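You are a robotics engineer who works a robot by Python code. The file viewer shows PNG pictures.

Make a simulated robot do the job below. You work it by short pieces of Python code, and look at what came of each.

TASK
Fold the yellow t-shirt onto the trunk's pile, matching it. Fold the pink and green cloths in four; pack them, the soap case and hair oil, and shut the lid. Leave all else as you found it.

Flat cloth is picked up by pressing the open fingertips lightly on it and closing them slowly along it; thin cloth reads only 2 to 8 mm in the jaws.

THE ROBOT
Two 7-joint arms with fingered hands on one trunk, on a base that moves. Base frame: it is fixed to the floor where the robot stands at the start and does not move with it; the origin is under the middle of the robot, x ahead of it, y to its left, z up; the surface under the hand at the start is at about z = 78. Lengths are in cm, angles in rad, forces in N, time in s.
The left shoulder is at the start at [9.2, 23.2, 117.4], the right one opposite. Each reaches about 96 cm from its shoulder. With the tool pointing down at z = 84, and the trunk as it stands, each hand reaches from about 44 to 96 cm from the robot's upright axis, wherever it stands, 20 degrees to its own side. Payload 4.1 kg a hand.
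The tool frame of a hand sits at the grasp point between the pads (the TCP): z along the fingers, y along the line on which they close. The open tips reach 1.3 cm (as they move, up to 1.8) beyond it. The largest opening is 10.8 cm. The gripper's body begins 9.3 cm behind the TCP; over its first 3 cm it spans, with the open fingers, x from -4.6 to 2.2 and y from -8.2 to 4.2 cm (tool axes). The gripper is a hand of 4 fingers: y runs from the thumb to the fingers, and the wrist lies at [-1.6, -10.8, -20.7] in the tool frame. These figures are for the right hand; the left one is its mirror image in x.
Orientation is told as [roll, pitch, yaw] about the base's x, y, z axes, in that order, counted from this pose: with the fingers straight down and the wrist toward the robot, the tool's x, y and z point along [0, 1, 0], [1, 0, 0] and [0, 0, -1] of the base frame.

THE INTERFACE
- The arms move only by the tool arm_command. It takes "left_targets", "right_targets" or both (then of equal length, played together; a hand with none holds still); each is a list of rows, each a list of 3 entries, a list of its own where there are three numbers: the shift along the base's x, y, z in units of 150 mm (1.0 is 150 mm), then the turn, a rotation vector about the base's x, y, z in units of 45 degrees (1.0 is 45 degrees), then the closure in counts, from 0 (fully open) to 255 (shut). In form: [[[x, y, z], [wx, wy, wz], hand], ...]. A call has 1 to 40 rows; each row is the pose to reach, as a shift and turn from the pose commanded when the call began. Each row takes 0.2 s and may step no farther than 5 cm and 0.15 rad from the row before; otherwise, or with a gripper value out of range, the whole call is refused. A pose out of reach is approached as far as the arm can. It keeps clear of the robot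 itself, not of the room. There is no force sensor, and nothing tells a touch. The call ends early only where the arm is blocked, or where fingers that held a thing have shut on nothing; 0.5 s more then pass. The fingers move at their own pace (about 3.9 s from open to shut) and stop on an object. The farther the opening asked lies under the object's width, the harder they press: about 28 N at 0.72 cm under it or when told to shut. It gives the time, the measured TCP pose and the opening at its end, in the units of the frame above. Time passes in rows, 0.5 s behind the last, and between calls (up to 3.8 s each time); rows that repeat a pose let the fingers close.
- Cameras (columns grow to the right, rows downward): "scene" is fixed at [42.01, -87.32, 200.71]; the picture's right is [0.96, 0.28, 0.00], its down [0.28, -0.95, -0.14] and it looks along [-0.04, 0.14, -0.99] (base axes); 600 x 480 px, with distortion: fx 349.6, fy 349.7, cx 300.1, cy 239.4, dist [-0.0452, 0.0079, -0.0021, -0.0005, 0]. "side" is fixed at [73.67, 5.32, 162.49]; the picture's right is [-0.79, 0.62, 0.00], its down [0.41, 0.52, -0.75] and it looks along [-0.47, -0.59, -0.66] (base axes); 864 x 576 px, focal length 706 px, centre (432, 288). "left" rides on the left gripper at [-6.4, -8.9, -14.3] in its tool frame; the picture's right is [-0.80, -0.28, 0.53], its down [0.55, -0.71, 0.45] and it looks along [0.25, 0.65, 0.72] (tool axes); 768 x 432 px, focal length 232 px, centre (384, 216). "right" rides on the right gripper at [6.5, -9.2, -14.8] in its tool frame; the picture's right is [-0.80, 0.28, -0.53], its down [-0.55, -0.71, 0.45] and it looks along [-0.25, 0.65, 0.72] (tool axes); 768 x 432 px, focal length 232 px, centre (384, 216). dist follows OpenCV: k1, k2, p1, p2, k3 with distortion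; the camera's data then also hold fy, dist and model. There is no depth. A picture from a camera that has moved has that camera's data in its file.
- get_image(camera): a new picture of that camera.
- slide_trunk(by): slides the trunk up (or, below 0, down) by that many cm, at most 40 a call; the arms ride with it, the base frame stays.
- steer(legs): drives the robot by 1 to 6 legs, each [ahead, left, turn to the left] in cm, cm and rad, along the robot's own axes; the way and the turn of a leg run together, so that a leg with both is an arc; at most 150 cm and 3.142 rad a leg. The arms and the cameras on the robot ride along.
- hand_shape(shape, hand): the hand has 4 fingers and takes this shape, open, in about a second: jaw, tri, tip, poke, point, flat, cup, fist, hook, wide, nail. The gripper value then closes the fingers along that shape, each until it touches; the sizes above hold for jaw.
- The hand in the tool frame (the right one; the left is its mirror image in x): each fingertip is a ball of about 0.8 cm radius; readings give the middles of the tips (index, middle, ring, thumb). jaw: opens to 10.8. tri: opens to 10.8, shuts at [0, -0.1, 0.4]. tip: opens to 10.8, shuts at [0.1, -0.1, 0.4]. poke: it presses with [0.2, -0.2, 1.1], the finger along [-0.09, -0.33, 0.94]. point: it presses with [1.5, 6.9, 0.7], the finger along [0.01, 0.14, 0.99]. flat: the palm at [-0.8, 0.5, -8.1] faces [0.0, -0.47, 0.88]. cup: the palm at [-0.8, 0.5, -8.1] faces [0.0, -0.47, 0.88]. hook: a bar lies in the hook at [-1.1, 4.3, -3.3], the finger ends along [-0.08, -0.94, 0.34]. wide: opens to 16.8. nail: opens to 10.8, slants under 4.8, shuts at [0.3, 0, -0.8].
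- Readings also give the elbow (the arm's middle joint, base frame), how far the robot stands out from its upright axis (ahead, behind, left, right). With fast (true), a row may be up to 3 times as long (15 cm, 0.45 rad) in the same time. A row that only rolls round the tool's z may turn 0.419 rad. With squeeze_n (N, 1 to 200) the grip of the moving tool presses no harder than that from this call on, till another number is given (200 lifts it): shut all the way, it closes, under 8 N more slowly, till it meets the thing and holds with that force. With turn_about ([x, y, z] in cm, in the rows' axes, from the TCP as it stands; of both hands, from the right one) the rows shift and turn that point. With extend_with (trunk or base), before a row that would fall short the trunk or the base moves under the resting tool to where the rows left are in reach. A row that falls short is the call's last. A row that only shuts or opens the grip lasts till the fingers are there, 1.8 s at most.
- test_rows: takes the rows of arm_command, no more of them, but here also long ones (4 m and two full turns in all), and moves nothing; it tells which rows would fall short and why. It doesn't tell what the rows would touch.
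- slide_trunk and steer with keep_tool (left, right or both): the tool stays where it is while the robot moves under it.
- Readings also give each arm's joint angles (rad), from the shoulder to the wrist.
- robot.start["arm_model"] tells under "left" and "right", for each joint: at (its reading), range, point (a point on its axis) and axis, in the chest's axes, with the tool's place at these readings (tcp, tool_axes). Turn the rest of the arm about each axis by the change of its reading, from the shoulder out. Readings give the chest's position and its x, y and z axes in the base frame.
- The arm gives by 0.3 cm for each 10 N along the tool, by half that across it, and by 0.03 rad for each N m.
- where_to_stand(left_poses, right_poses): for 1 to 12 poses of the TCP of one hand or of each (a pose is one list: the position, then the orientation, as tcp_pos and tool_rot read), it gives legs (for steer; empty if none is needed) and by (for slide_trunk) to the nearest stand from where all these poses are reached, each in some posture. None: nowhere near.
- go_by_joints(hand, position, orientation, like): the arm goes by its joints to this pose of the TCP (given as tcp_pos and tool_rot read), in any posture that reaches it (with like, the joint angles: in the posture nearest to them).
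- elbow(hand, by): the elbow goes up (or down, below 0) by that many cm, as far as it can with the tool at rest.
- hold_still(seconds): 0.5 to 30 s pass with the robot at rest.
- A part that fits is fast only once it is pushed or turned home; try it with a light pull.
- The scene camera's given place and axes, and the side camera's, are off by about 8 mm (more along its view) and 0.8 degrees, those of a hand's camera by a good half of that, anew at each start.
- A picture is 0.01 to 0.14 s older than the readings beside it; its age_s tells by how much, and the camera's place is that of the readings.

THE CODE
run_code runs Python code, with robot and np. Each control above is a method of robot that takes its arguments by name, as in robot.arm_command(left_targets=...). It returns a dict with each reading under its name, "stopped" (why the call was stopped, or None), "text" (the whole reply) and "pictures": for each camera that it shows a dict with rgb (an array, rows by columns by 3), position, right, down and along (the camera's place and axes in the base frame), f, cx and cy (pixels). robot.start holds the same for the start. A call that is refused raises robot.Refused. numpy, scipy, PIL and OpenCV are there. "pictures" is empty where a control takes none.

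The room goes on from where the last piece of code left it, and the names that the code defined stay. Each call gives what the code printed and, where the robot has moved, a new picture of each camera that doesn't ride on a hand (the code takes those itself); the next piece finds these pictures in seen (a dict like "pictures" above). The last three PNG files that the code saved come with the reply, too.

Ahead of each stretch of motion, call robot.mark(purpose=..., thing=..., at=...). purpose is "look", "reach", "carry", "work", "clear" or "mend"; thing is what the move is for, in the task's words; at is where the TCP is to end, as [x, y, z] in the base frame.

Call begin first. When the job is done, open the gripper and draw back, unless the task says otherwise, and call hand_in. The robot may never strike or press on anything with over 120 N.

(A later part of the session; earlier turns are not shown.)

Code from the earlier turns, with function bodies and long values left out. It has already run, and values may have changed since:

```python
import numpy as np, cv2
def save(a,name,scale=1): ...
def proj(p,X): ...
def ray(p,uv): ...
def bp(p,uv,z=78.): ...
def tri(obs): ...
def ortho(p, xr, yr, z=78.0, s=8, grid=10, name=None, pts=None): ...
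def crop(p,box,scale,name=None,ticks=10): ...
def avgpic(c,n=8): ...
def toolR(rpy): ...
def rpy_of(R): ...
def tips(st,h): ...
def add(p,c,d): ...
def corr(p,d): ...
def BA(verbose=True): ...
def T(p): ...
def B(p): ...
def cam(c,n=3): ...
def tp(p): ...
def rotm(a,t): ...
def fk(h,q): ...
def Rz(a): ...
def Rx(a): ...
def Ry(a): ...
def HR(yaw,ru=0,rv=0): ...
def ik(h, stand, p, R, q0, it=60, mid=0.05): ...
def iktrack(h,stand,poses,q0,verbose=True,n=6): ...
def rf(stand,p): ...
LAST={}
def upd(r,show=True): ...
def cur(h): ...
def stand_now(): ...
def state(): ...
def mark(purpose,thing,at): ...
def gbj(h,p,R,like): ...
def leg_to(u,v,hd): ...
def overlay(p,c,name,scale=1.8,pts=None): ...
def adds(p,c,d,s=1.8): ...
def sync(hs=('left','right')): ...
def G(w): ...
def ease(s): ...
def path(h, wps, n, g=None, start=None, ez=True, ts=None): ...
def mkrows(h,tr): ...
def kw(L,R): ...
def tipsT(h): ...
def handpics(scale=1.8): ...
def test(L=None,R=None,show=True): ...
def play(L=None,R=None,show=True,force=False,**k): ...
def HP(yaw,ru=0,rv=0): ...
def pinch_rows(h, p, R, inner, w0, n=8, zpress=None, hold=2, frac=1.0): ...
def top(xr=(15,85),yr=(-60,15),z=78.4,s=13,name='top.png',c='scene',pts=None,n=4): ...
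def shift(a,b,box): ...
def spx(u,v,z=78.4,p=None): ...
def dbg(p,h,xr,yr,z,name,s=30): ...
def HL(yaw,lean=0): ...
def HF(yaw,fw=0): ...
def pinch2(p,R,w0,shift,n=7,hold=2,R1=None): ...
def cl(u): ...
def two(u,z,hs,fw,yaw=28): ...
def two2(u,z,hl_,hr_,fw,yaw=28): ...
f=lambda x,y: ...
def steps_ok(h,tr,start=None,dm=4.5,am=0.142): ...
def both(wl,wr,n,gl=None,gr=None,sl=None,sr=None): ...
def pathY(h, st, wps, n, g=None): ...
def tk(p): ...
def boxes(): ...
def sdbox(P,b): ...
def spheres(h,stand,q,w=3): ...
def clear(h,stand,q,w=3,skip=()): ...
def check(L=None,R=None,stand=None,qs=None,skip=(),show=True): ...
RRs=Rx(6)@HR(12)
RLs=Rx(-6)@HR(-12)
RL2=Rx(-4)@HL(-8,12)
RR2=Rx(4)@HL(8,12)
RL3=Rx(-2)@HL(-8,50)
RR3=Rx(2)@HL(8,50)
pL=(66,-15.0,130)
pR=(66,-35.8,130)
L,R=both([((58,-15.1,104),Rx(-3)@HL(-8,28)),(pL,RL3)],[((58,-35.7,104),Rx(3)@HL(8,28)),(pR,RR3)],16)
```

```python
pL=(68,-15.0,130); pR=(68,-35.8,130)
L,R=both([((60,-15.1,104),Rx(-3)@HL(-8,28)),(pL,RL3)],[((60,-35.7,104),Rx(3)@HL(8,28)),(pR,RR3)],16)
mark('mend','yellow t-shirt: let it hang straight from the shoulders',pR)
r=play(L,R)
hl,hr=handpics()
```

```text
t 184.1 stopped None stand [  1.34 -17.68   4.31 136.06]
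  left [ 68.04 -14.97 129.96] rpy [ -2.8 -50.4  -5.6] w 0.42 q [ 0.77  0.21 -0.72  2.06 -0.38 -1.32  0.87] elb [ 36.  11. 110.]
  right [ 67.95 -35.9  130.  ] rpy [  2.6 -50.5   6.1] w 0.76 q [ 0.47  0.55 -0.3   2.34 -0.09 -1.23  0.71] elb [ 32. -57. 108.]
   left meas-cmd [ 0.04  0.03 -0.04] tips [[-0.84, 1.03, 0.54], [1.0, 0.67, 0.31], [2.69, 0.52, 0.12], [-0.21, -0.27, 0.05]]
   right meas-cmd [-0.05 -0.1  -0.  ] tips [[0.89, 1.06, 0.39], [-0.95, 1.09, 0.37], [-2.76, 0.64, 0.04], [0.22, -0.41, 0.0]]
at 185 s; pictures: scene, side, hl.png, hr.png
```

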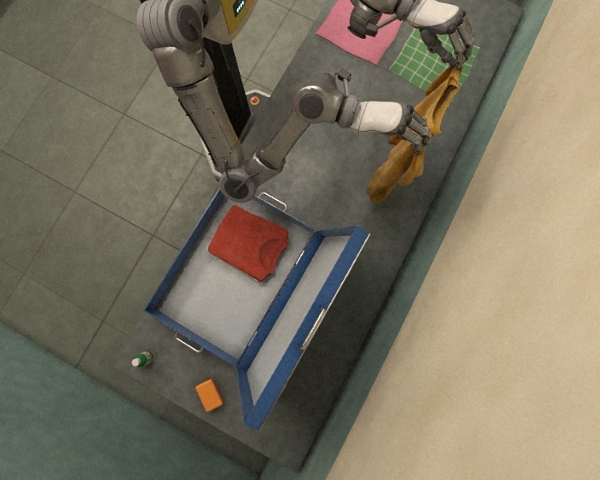

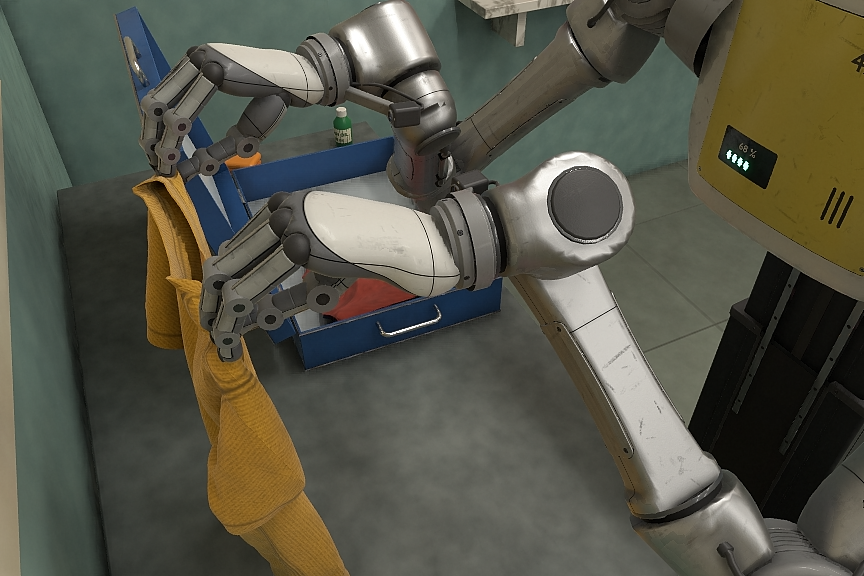

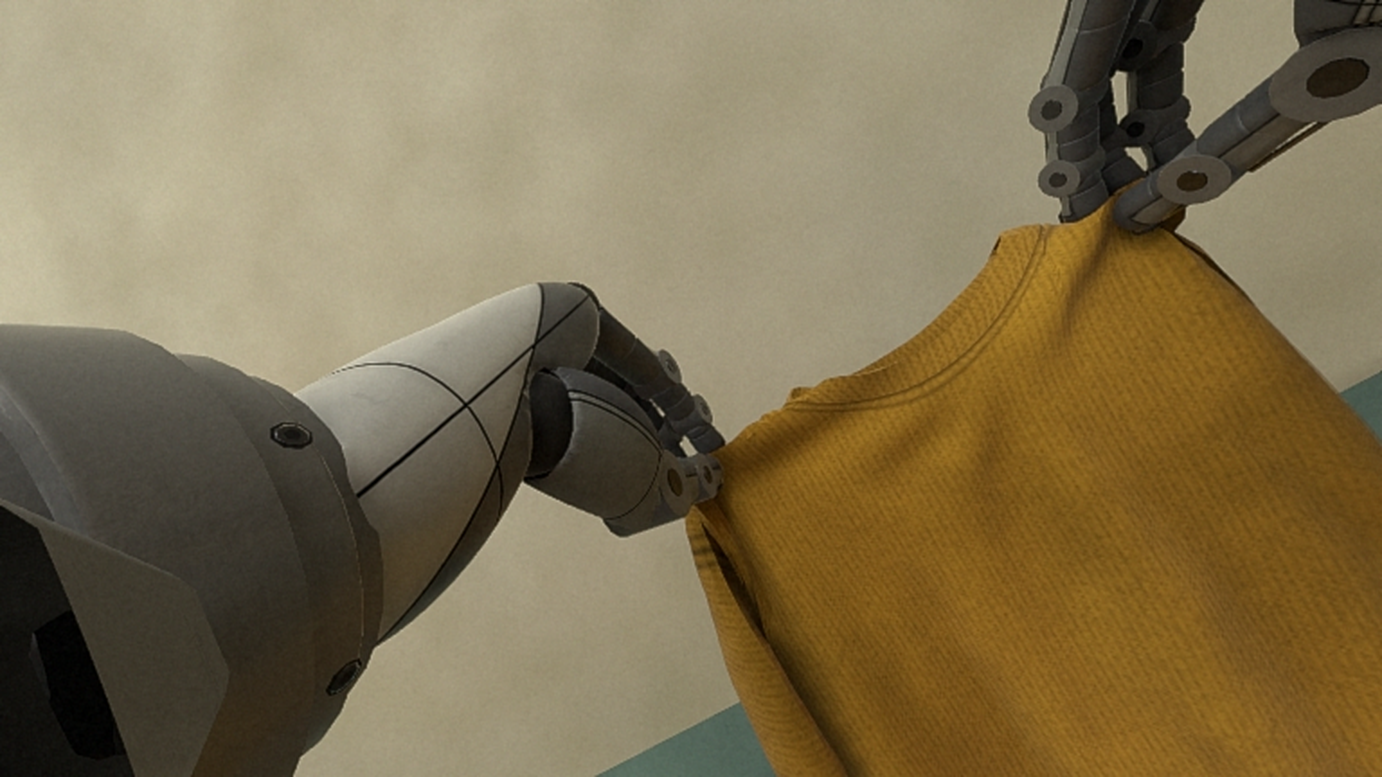

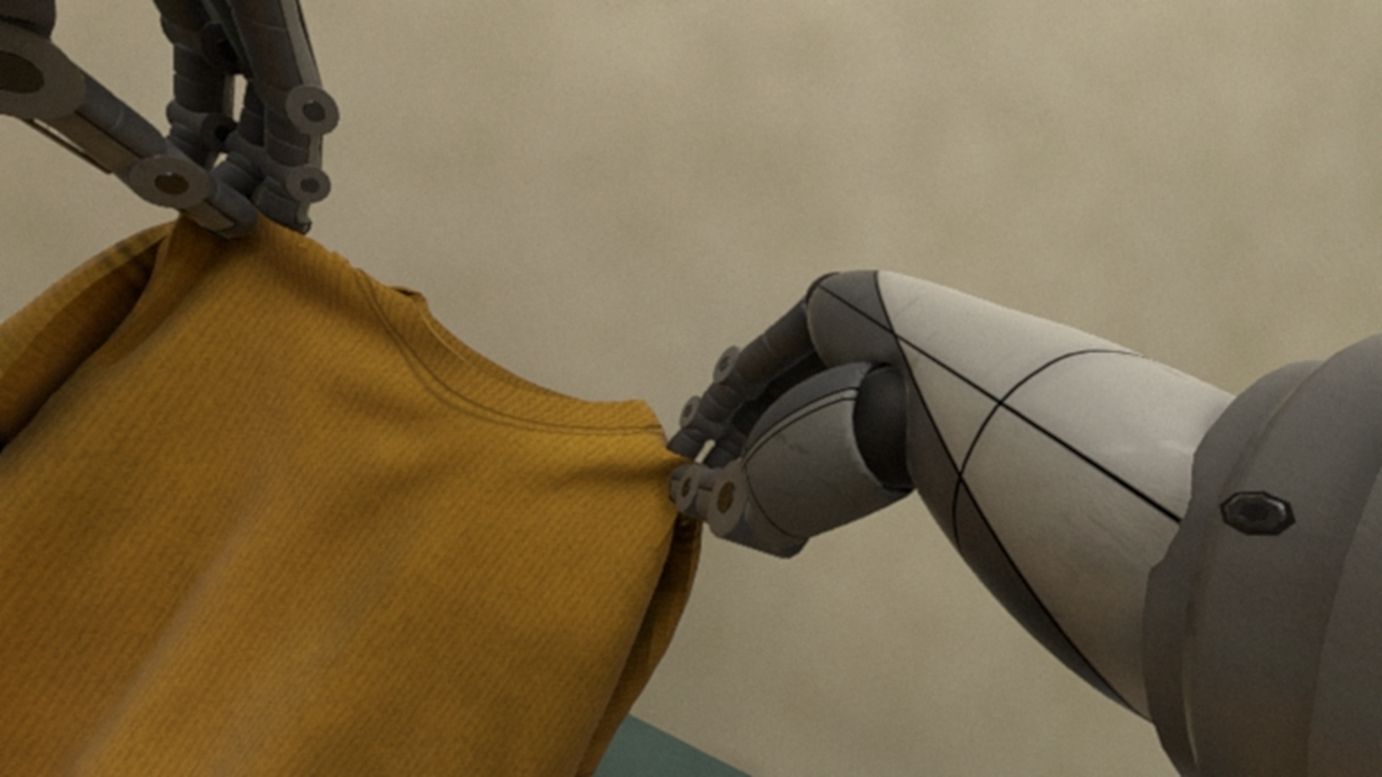

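```python
sc=tp(cam('scene',6)); s=tp(cam('side',4))
crop(sc,(340,40,490,230),6,'c1.png',10)
crop(s,(100,150,400,576),2.4,'c2.png',20)
```

```text
at 186 s; pictures: c1.png, c2.png
```

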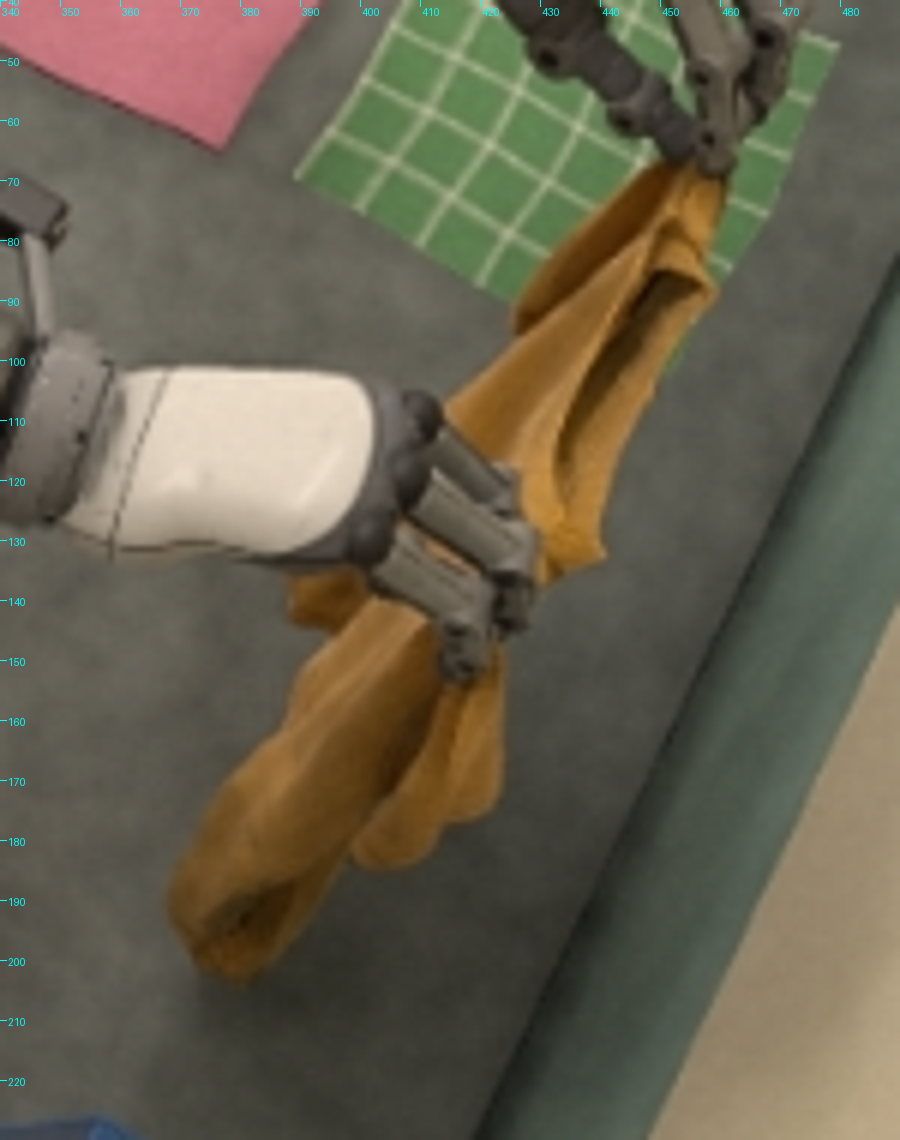

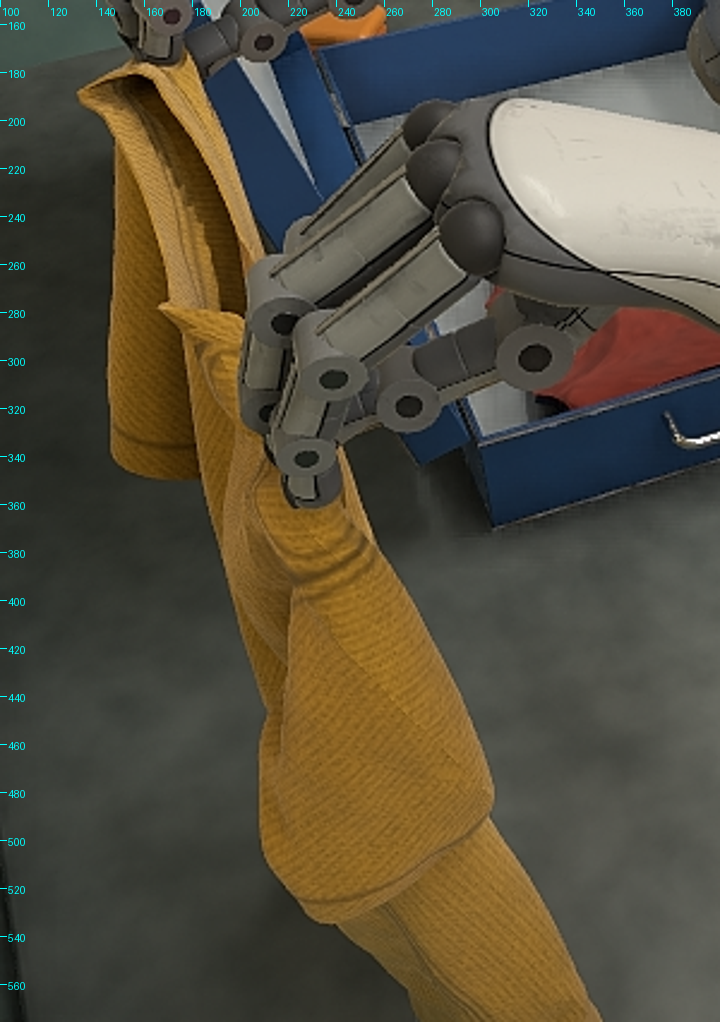

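```python
VC=-19.0
RL4=HL(-40,50); RR4=HL(25,50)
pL=(78,VC+10.3,129); pR=(78,VC-10.3,129)
L,R=both([(pL,RL4)],[(pR,RR4)],8)
print(len(L)); test(L,R); check(L,R)
mark('mend','yellow t-shirt: lay it out face down to fold it anew',pR)
r=play(L,R)
hl,hr=handpics()
sc=tp(cam('scene',4)); crop(sc,(360,20,530,230),5,'c1.png',10)
```

```text
8
TEST: every row is in reach
 check left (8.9, 'finger', 'wall', 7) min|q6| 0.44 end q [ 0.91  0.7  -0.73  1.78  0.58 -0.44  0.57] elb [ 37.  27. 121.] err 0.0
 check right (9.7, 'finger', 'wall', 7) min|q6| 0.82 end q [ 0.64  0.59 -0.37  1.97  0.23 -0.82  0.59] elb [ 37. -57. 113.] err 0.0
t 188.5 stopped None stand [  1.34 -17.68   4.31 136.06]
  left [ 78.06  -8.74 129.  ] rpy [  0.1 -50.  -39.5] w 0.44 q [ 0.89  0.69 -0.7   1.8   0.55 -0.48  0.56] elb [ 37.  27. 121.]
  right [ 77.97 -29.4  128.95] rpy [ -0.1 -50.4  24.9] w 0.76 q [ 0.63  0.59 -0.36  2.    0.23 -0.83  0.58] elb [ 37. -57. 112.]
   left meas-cmd [ 0.06 -0.04 -0.  ] tips [[-0.84, 1.03, 0.54], [1.0, 0.67, 0.31], [2.69, 0.52, 0.12], [-0.21, -0.27, 0.05]]
   right meas-cmd [-0.03 -0.1  -0.05] tips [[0.89, 1.06, 0.39], [-0.95, 1.09, 0.37], [-2.69, 0.63, -0.04], [0.22, -0.41, 0.0]]
at 189 s; pictures: scene, side, hl.png, hr.png, c1.png
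```

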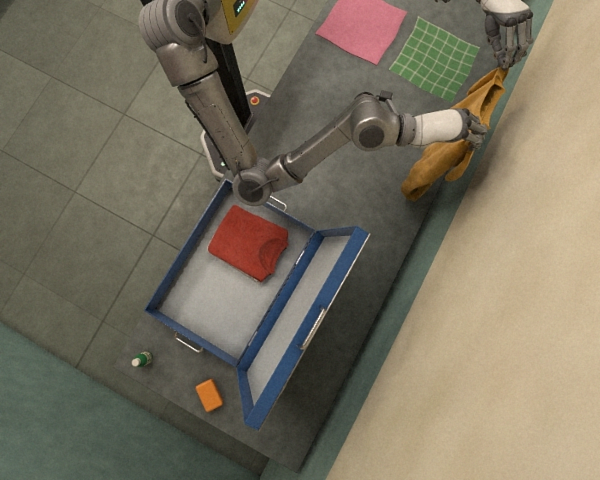

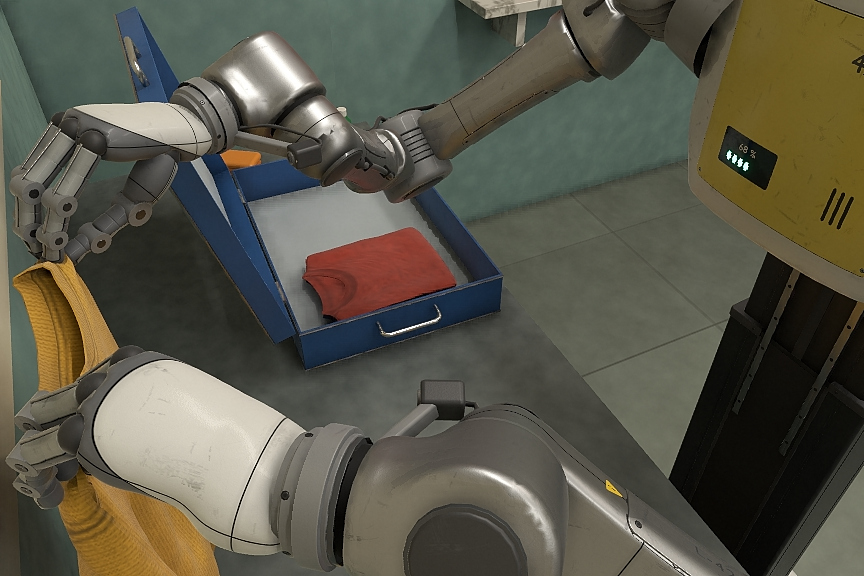

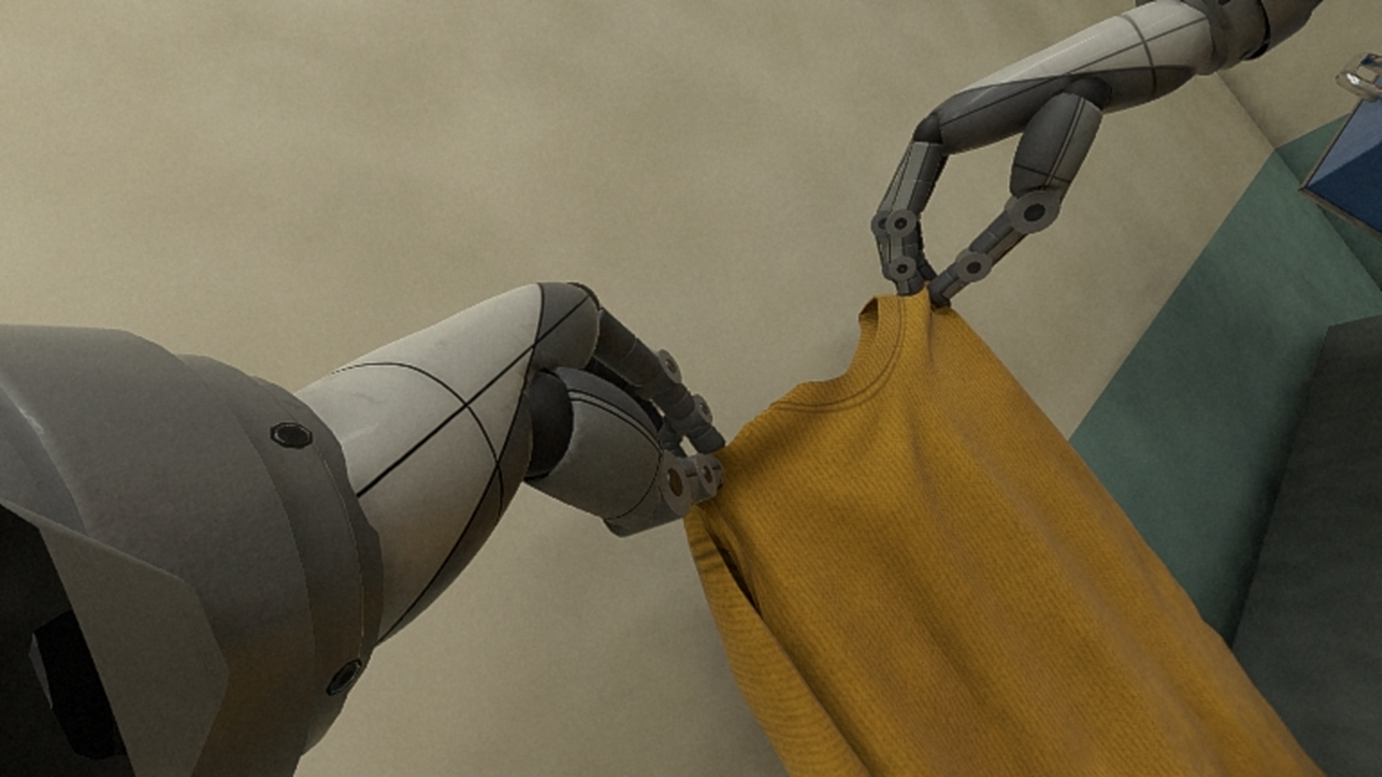

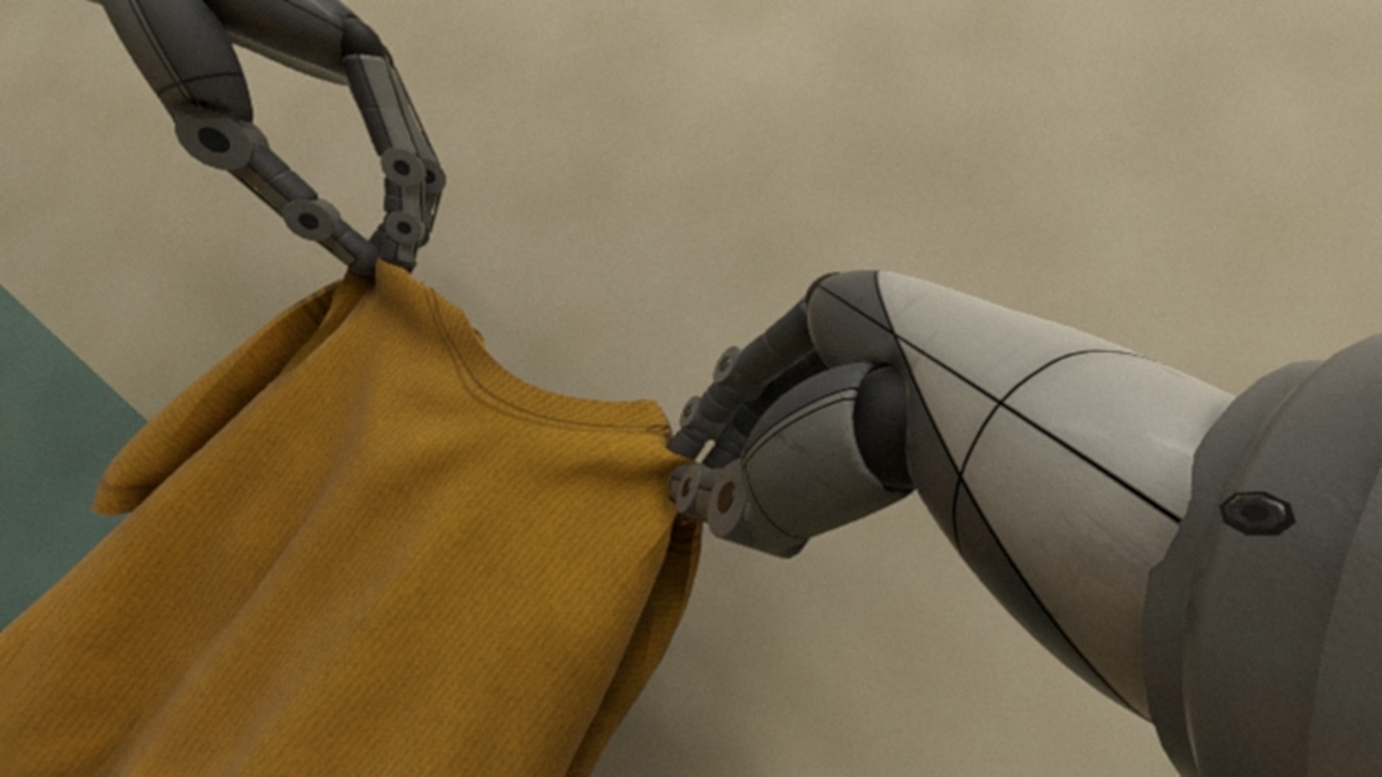

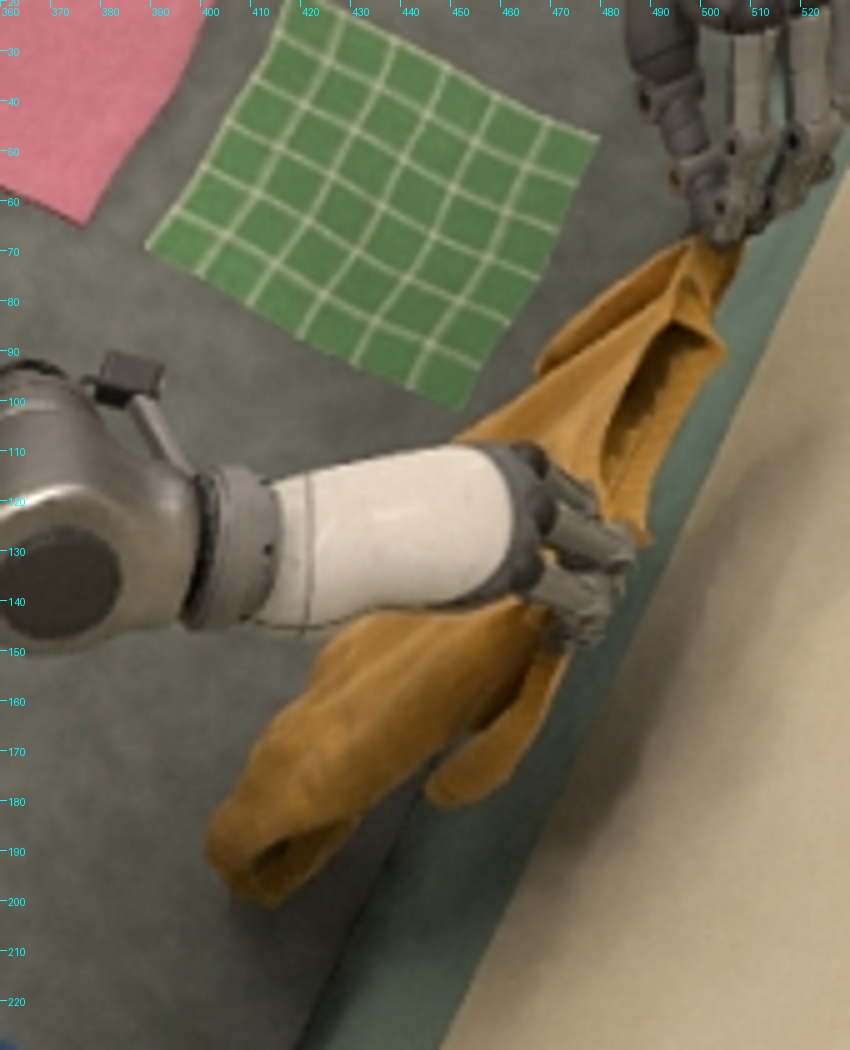

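```python
RL5=HL(-14,40); RR5=HL(14,40)
pL=(57,VC+10.6,103); pR=(57,VC-10.6,103)
L,R=both([((71,VC+10.4,122.5),HL(-30,48)),(pL,RL5)],[((71,VC-10.4,122.5),HL(21,48)),(pR,RR5)],11)
print(len(L)); test(L,R); c=check(L,R)
# second part, from a stand further back
st2=(-13,VC,0,136.0)
pL2=(23,VC+10.6,80.6); pR2=(23,VC-10.6,80.6)
for lean in (0,10,20,30):
  for st in (st2,(-18,VC,0,136.0),(-22,VC,0,136.0)):
    out=[]
    for h,p,y in(('left',pL2,-14),('right',pR2,14)):
        q,e,pts=ik(h,st,p,HL(y,lean),c[h][1]); out.append((round(e,1),q[3].round(2),q[5].round(2)))
    print(lean,st[0],out)
```

```text
11
TEST: every row is in reach
 check left (10.1, 'finger', 'wall', 0) min|q6| 0.50 end q [ 0.06  0.29 -0.72  2.09 -0.5  -0.78  0.74] elb [11. 16. 99.] err 0.0
 check right (7.4, 'elbow', 'front', 6) min|q6| 0.74 end q [-0.11  0.3  -0.52  2.2  -0.45 -0.74  0.64] elb [  9. -51.  99.] err 0.0
0 -13 [(np.float64(0.0), np.float64(2.07), np.float64(-1.1)), (np.float64(0.0), np.float64(2.06), np.float64(-1.09))]
0 -18 [(np.float64(0.0), np.float64(2.0), np.float64(-1.12)), (np.float64(0.0), np.float64(1.99), np.float64(-1.12))]
0 -22 [(np.float64(0.0), np.float64(1.94), np.float64(-1.13)), (np.float64(0.0), np.float64(1.92), np.float64(-1.12))]
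10 -13 [(np.float64(0.0), np.float64(2.01), np.float64(-0.84)), (np.float64(0.0), np.float64(2.01), np.float64(-0.8))]
10 -18 [(np.float64(0.0), np.float64(1.96), np.float64(-0.88)), (np.float64(0.0), np.float64(1.95), np.float64(-0.85))]
10 -22 [(np.float64(0.0), np.float64(1.9), np.float64(-0.89)), (np.float64(0.0), np.float64(1.9), np.float64(-0.87))]
20 -13 [(np.float64(0.0), np.float64(1.92), np.float64(-0.52)), (np.float64(0.0), np.float64(1.92), np.float64(-0.47))]
20 -18 [(np.float64(0.0), np.float64(1.87), np.float64(-0.58)), (np.float64(0.0), np.float64(1.88), np.float64(-0.54))]
20 -22 [(np.float64(0.0), np.float64(1.83), np.float64(-0.61)), (np.float64(0.0), np.float64(1.83), np.float64(-0.58))]
30 -13 [(np.float64(0.0), np.float64(1.78), np.float64(-0.04)), (np.float64(0.0), np.float64(1.81), np.float64(-0.07))]
30 -18 [(np.float64(0.0), np.float64(1.75), np.float64(-0.17)), (np.float64(0.0), np.float64(1.77), np.float64(-0.17))]
30 -22 [(np.float64(0.0), np.float64(1.71), np.float64(-0.24)), (np.float64(0.0), np.float64(1.73), np.float64(-0.23))]
at 189 s; pictures: scene, side
```

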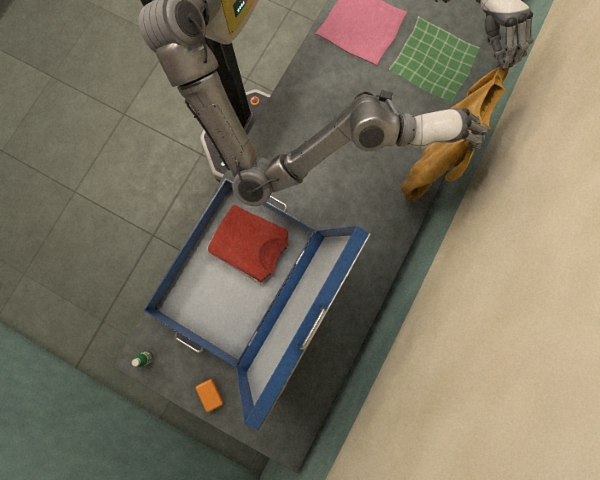

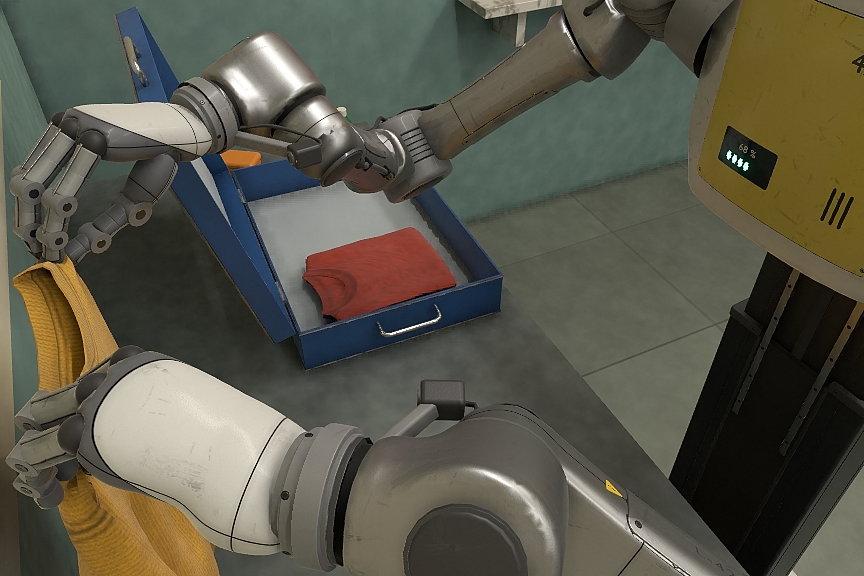

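```python
mark('mend','yellow t-shirt: lay it out face down to fold it anew',pR2)
r=play(L,R)
top((15,88),(-50,15),78.4,12)
for cz in (136,126,118):
  for lean in (25,35):
    for u0 in (-14,-20,-26):
      out=[]
      for h,p,y in(('left',pL2,-14),('right',pR2,14)):
        q,e,pts=ik(h,(u0,VC,0,cz),p,HL(y,lean),np.array(LAST[h+'_joint angles'])); out.append((float(round(e,1)),float(q[3].round(2)),float(q[5].round(2))))
      print(cz,lean,u0,out)
```

```text
t 192.2 stopped None stand [  1.34 -17.68   4.31 136.01]
  left [ 56.98  -8.42 102.97] rpy [  0.1 -40.1 -13.8] w 0.44 q [ 0.06  0.29 -0.73  2.09 -0.53 -0.79  0.76] elb [11. 16. 99.]
  right [ 56.95 -29.65 103.01] rpy [ -0.4 -40.1  14.3] w 0.76 q [-0.11  0.31 -0.53  2.21 -0.45 -0.74  0.64] elb [  9. -51.  99.]
   left meas-cmd [-0.02 -0.02 -0.03] tips [[-0.76, 1.14, 0.41], [1.0, 0.67, 0.31], [2.69, 0.52, 0.12], [-0.21, -0.27, 0.05]]
   right meas-cmd [-0.05 -0.05  0.01] tips [[0.89, 1.06, 0.39], [-0.95, 1.09, 0.37], [-2.69, 0.63, -0.04], [0.16, -0.51, 0.08]]
136 25 -14 [(0.0, 1.84, -0.34), (0.0, 1.86, -0.3)]
136 25 -20 [(0.0, 1.79, -0.43), (0.0, 1.8, -0.39)]
136 25 -26 [(0.0, 1.72, -0.48), (0.0, 1.72, -0.45)]
136 35 -14 [(0.0, 1.72, 0.22), (0.0, 1.74, 0.12)]
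136 35 -20 [(0.0, 1.66, 0.07), (0.0, 1.69, 0.01)]
136 35 -26 [(0.0, 1.59, -0.05), (0.0, 1.61, -0.07)]
126 25 -14 [(0.0, 2.19, -0.71), (0.0, 2.19, -0.65)]
126 25 -20 [(0.0, 2.13, -0.78), (0.0, 2.14, -0.74)]
126 25 -26 [(0.0, 2.05, -0.81), (0.0, 2.05, -0.78)]
126 35 -14 [(0.0, 2.07, -0.31), (0.0, 2.08, -0.26)]
126 35 -20 [(0.0, 2.02, -0.43), (0.0, 2.03, -0.38)]
126 35 -26 [(0.0, 1.95, -0.49), (0.0, 1.96, -0.45)]
118 25 -14 [(0.0, 2.43, -1.0), (0.0, 2.43, -0.95)]
118 25 -20 [(0.0, 2.37, -1.06), (0.0, 2.36, -1.03)]
118 25 -26 [(0.0, 2.27, -1.07), (0.0, 2.26, -1.05)]
118 35 -14 [(0.0, 2.33, -0.64), (0.0, 2.34, -0.58)]
118 35 -20 [(0.0, 2.28, -0.73), (0.0, 2.28, -0.68)]
118 35 -26 [(0.0, 2.19, -0.78), (0.0, 2.2, -0.74)]
at 193 s; pictures: scene, side, top.png
```

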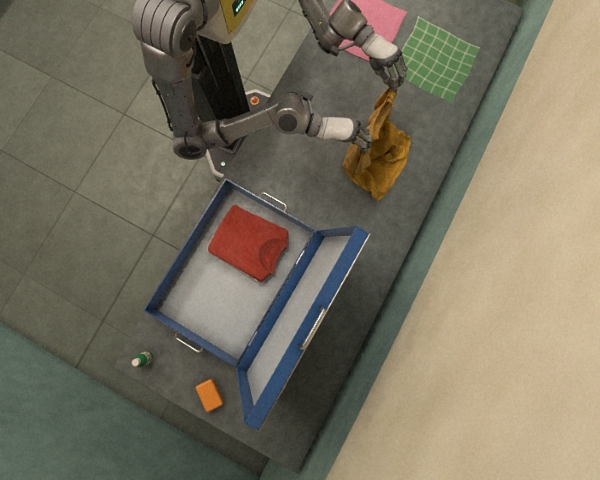

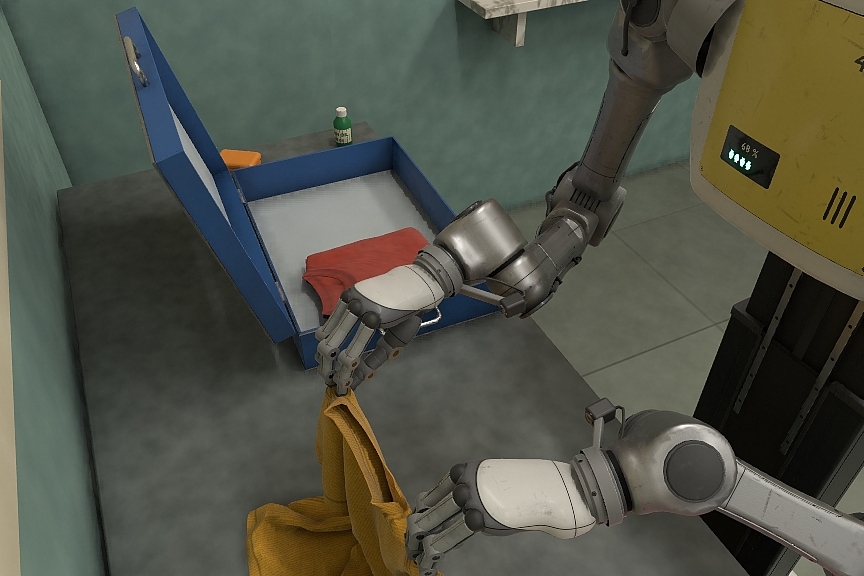

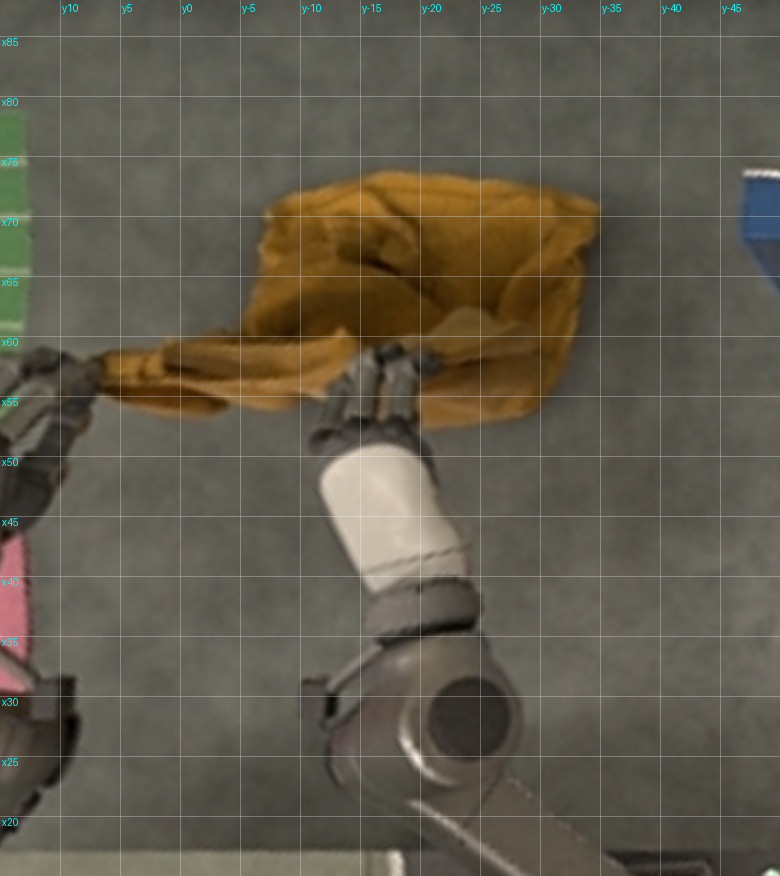

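```python
upd(robot.steer(legs=[leg_to(-13,-17.7,4.3)])); sync()
print(stand_now(),cur('left')[0],cur('right')[0])
pL2=(24.5,VC+10.7,80.4); pR2=(24.5,VC-10.7,80.4)
L,R=both([((33,VC+10.7,91),HL(-12,28)),((27.5,VC+10.7,84),HL(-12,22))],[((33,VC-10.7,91),HL(12,28)),((27.5,VC-10.7,84),HL(12,22))],9)
test(L,R); check(L,R)
r=play(L,R)
top((15,88),(-50,15),78.4,12)
```

```text
t 195.2 stopped None stand [-13.01 -17.64   4.36 136.01]
  left [ 42.58  -8.3  102.93] rpy [  0.1 -39.9 -13.7] w 0.44 q [ 0.07  0.29 -0.73  2.09 -0.52 -0.8   0.76] elb [-3. 16. 99.]
  right [ 42.54 -29.51 102.98] rpy [ -0.4 -40.1  14.4] w 0.76 q [-0.11  0.31 -0.53  2.2  -0.45 -0.74  0.64] elb [ -5. -51.  99.]
(np.float64(-13.010286889661609), np.float64(-17.639754393094567), np.float64(4.362928852550735), 136.01) [ 42.58  -8.3  102.93] [ 42.54 -29.51 102.98]
TEST: every row is in reach
 check left (10.7, 'palm', 'table', 8) min|q6| 0.67 end q [-0.3   0.29 -0.82  1.93 -0.7  -0.67  0.84] elb [-18.  14. 100.] err 0.0
 check right (10.7, 'palm', 'table', 8) min|q6| 0.56 end q [-0.49  0.22 -0.59  2.   -0.65 -0.56  0.7 ] elb [-20. -48. 102.] err 0.0
t 198.6 stopped None stand [-13.   -17.64   4.36 136.04]
  left [27.47 -8.31 84.01] rpy [ -0.1 -21.8 -12. ] w 0.44 q [-0.3   0.28 -0.81  1.93 -0.7  -0.67  0.83] elb [-18.  14. 100.]
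  right [ 27.43 -29.67  84.06] rpy [  0.1 -22.2  11.9] w 0.61 q [-0.5   0.21 -0.58  2.01 -0.64 -0.55  0.68] elb [-21. -48. 102.]
   left meas-cmd [-0.03 -0.01  0.01] tips [[-0.76, 1.14, 0.41], [1.0, 0.67, 0.31], [2.69, 0.52, 0.12], [-0.21, -0.27, 0.05]]
   right meas-cmd [-0.07  0.03  0.06] tips [[0.89, 1.06, 0.39], [-0.95, 1.09, 0.37], [-2.69, 0.63, -0.04], [0.16, -0.51, 0.08]]
at 199 s; pictures: scene, side, top.png
```

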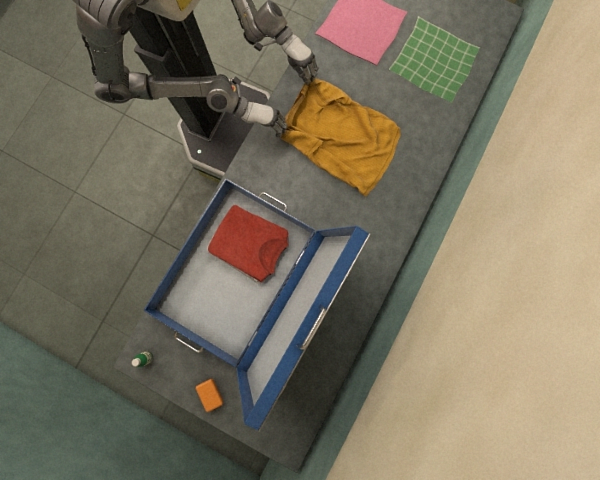

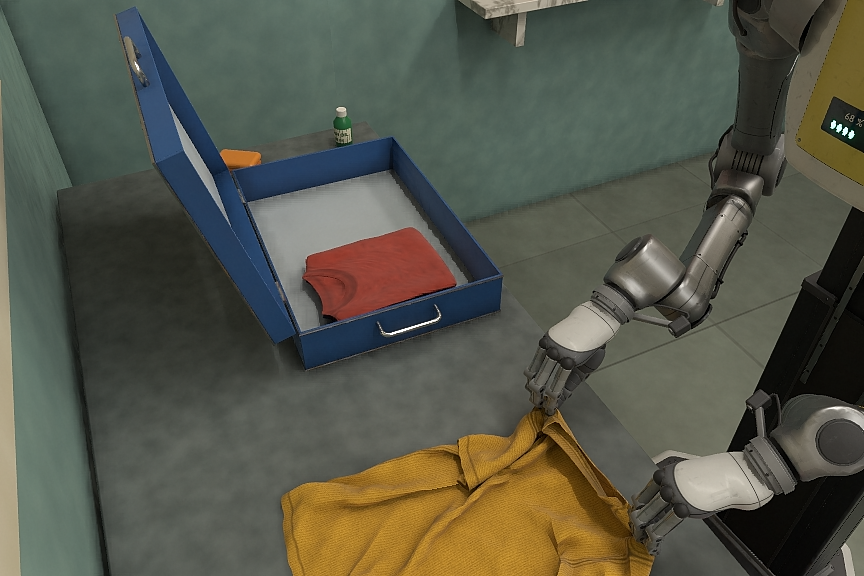

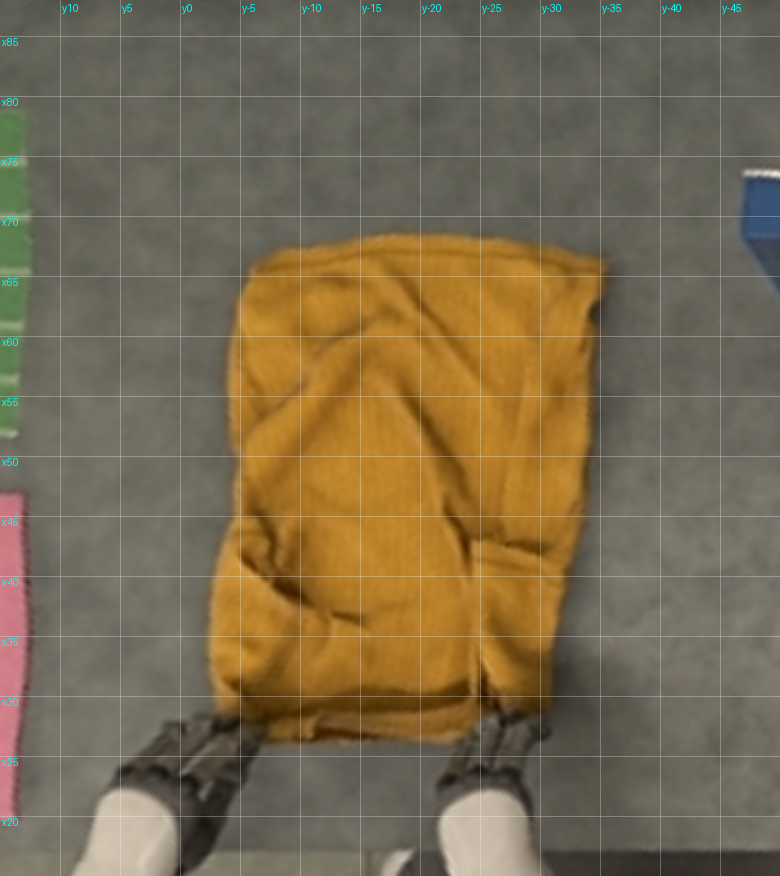

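```python
RL6=HL(-12,22); RR6=HL(12,22)
pL=np.array((23.3,VC+10.8,80.0)); pR=np.array((23.3,VC-10.8,80.0))
L,R=both([((24.8,VC+10.7,81.4),RL6),(pL,RL6)],[((24.8,VC-10.7,81.4),RR6),(pR,RR6)],4)
L+=[(pL+[0,0,.1],RL6,G(1.5)),(pL+[-.2,0,.2],RL6,G(2.4))]; R+=[(pR+[0,0,.1],RR6,G(1.5)),(pR+[-.2,0,.2],RR6,G(2.4))]
L2,R2=both([(pL+[-3,0,.8],HL(-12,18)),(pL+[-4.5,0,5],HL(-12,12))],[(pR+[-3,0,.8],HL(12,18)),(pR+[-4.5,0,5],HL(12,12))],6,gl=G(2.6),gr=G(2.6),sl=L[-1][:2],sr=R[-1][:2])
L+=L2;R+=R2
test(L,R); check(L,R)
r=play(L,R)
top((15,75),(-45,5),78.4,16)
hl,hr=handpics()
```

```text
TEST: every row is in reach
 check left (6.7, 'palm', 'table', 3) min|q6| 0.48 end q [-0.42  0.35 -0.92  2.13 -0.63 -0.9   0.73] elb [-23.  15. 102.] err 0.0
 check right (6.7, 'palm', 'table', 3) min|q6| 0.34 end q [-0.62  0.28 -0.71  2.19 -0.61 -0.77  0.64] elb [-25. -50. 105.] err 0.0
t 202.2 stopped None stand [-13.   -17.64   4.36 135.99]
  left [18.77 -8.17 85.05] rpy [ -0.  -11.9 -11.9] w 2.42 q [-0.42  0.34 -0.92  2.13 -0.63 -0.91  0.72] elb [-23.  15. 102.]
  right [ 18.82 -29.83  85.04] rpy [  0.1 -12.2  12. ] w 2.69 q [-0.61  0.32 -0.72  2.19 -0.62 -0.78  0.67] elb [-25. -51. 105.]
   left meas-cmd [-0.03  0.03  0.05] tips [[-0.96, 2.08, 0.39], [1.0, 2.02, 0.35], [2.7, 2.13, 0.11], [0.08, -2.1, 0.3]]
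   right meas-cmd [ 0.02 -0.03  0.04] tips [[0.94, 2.15, 0.44], [-0.94, 2.02, 0.38], [-2.7, 2.01, -0.04], [-0.13, -2.07, 0.3]]
at 202 s; pictures: scene, side, top.png, hl.png, hr.png
```

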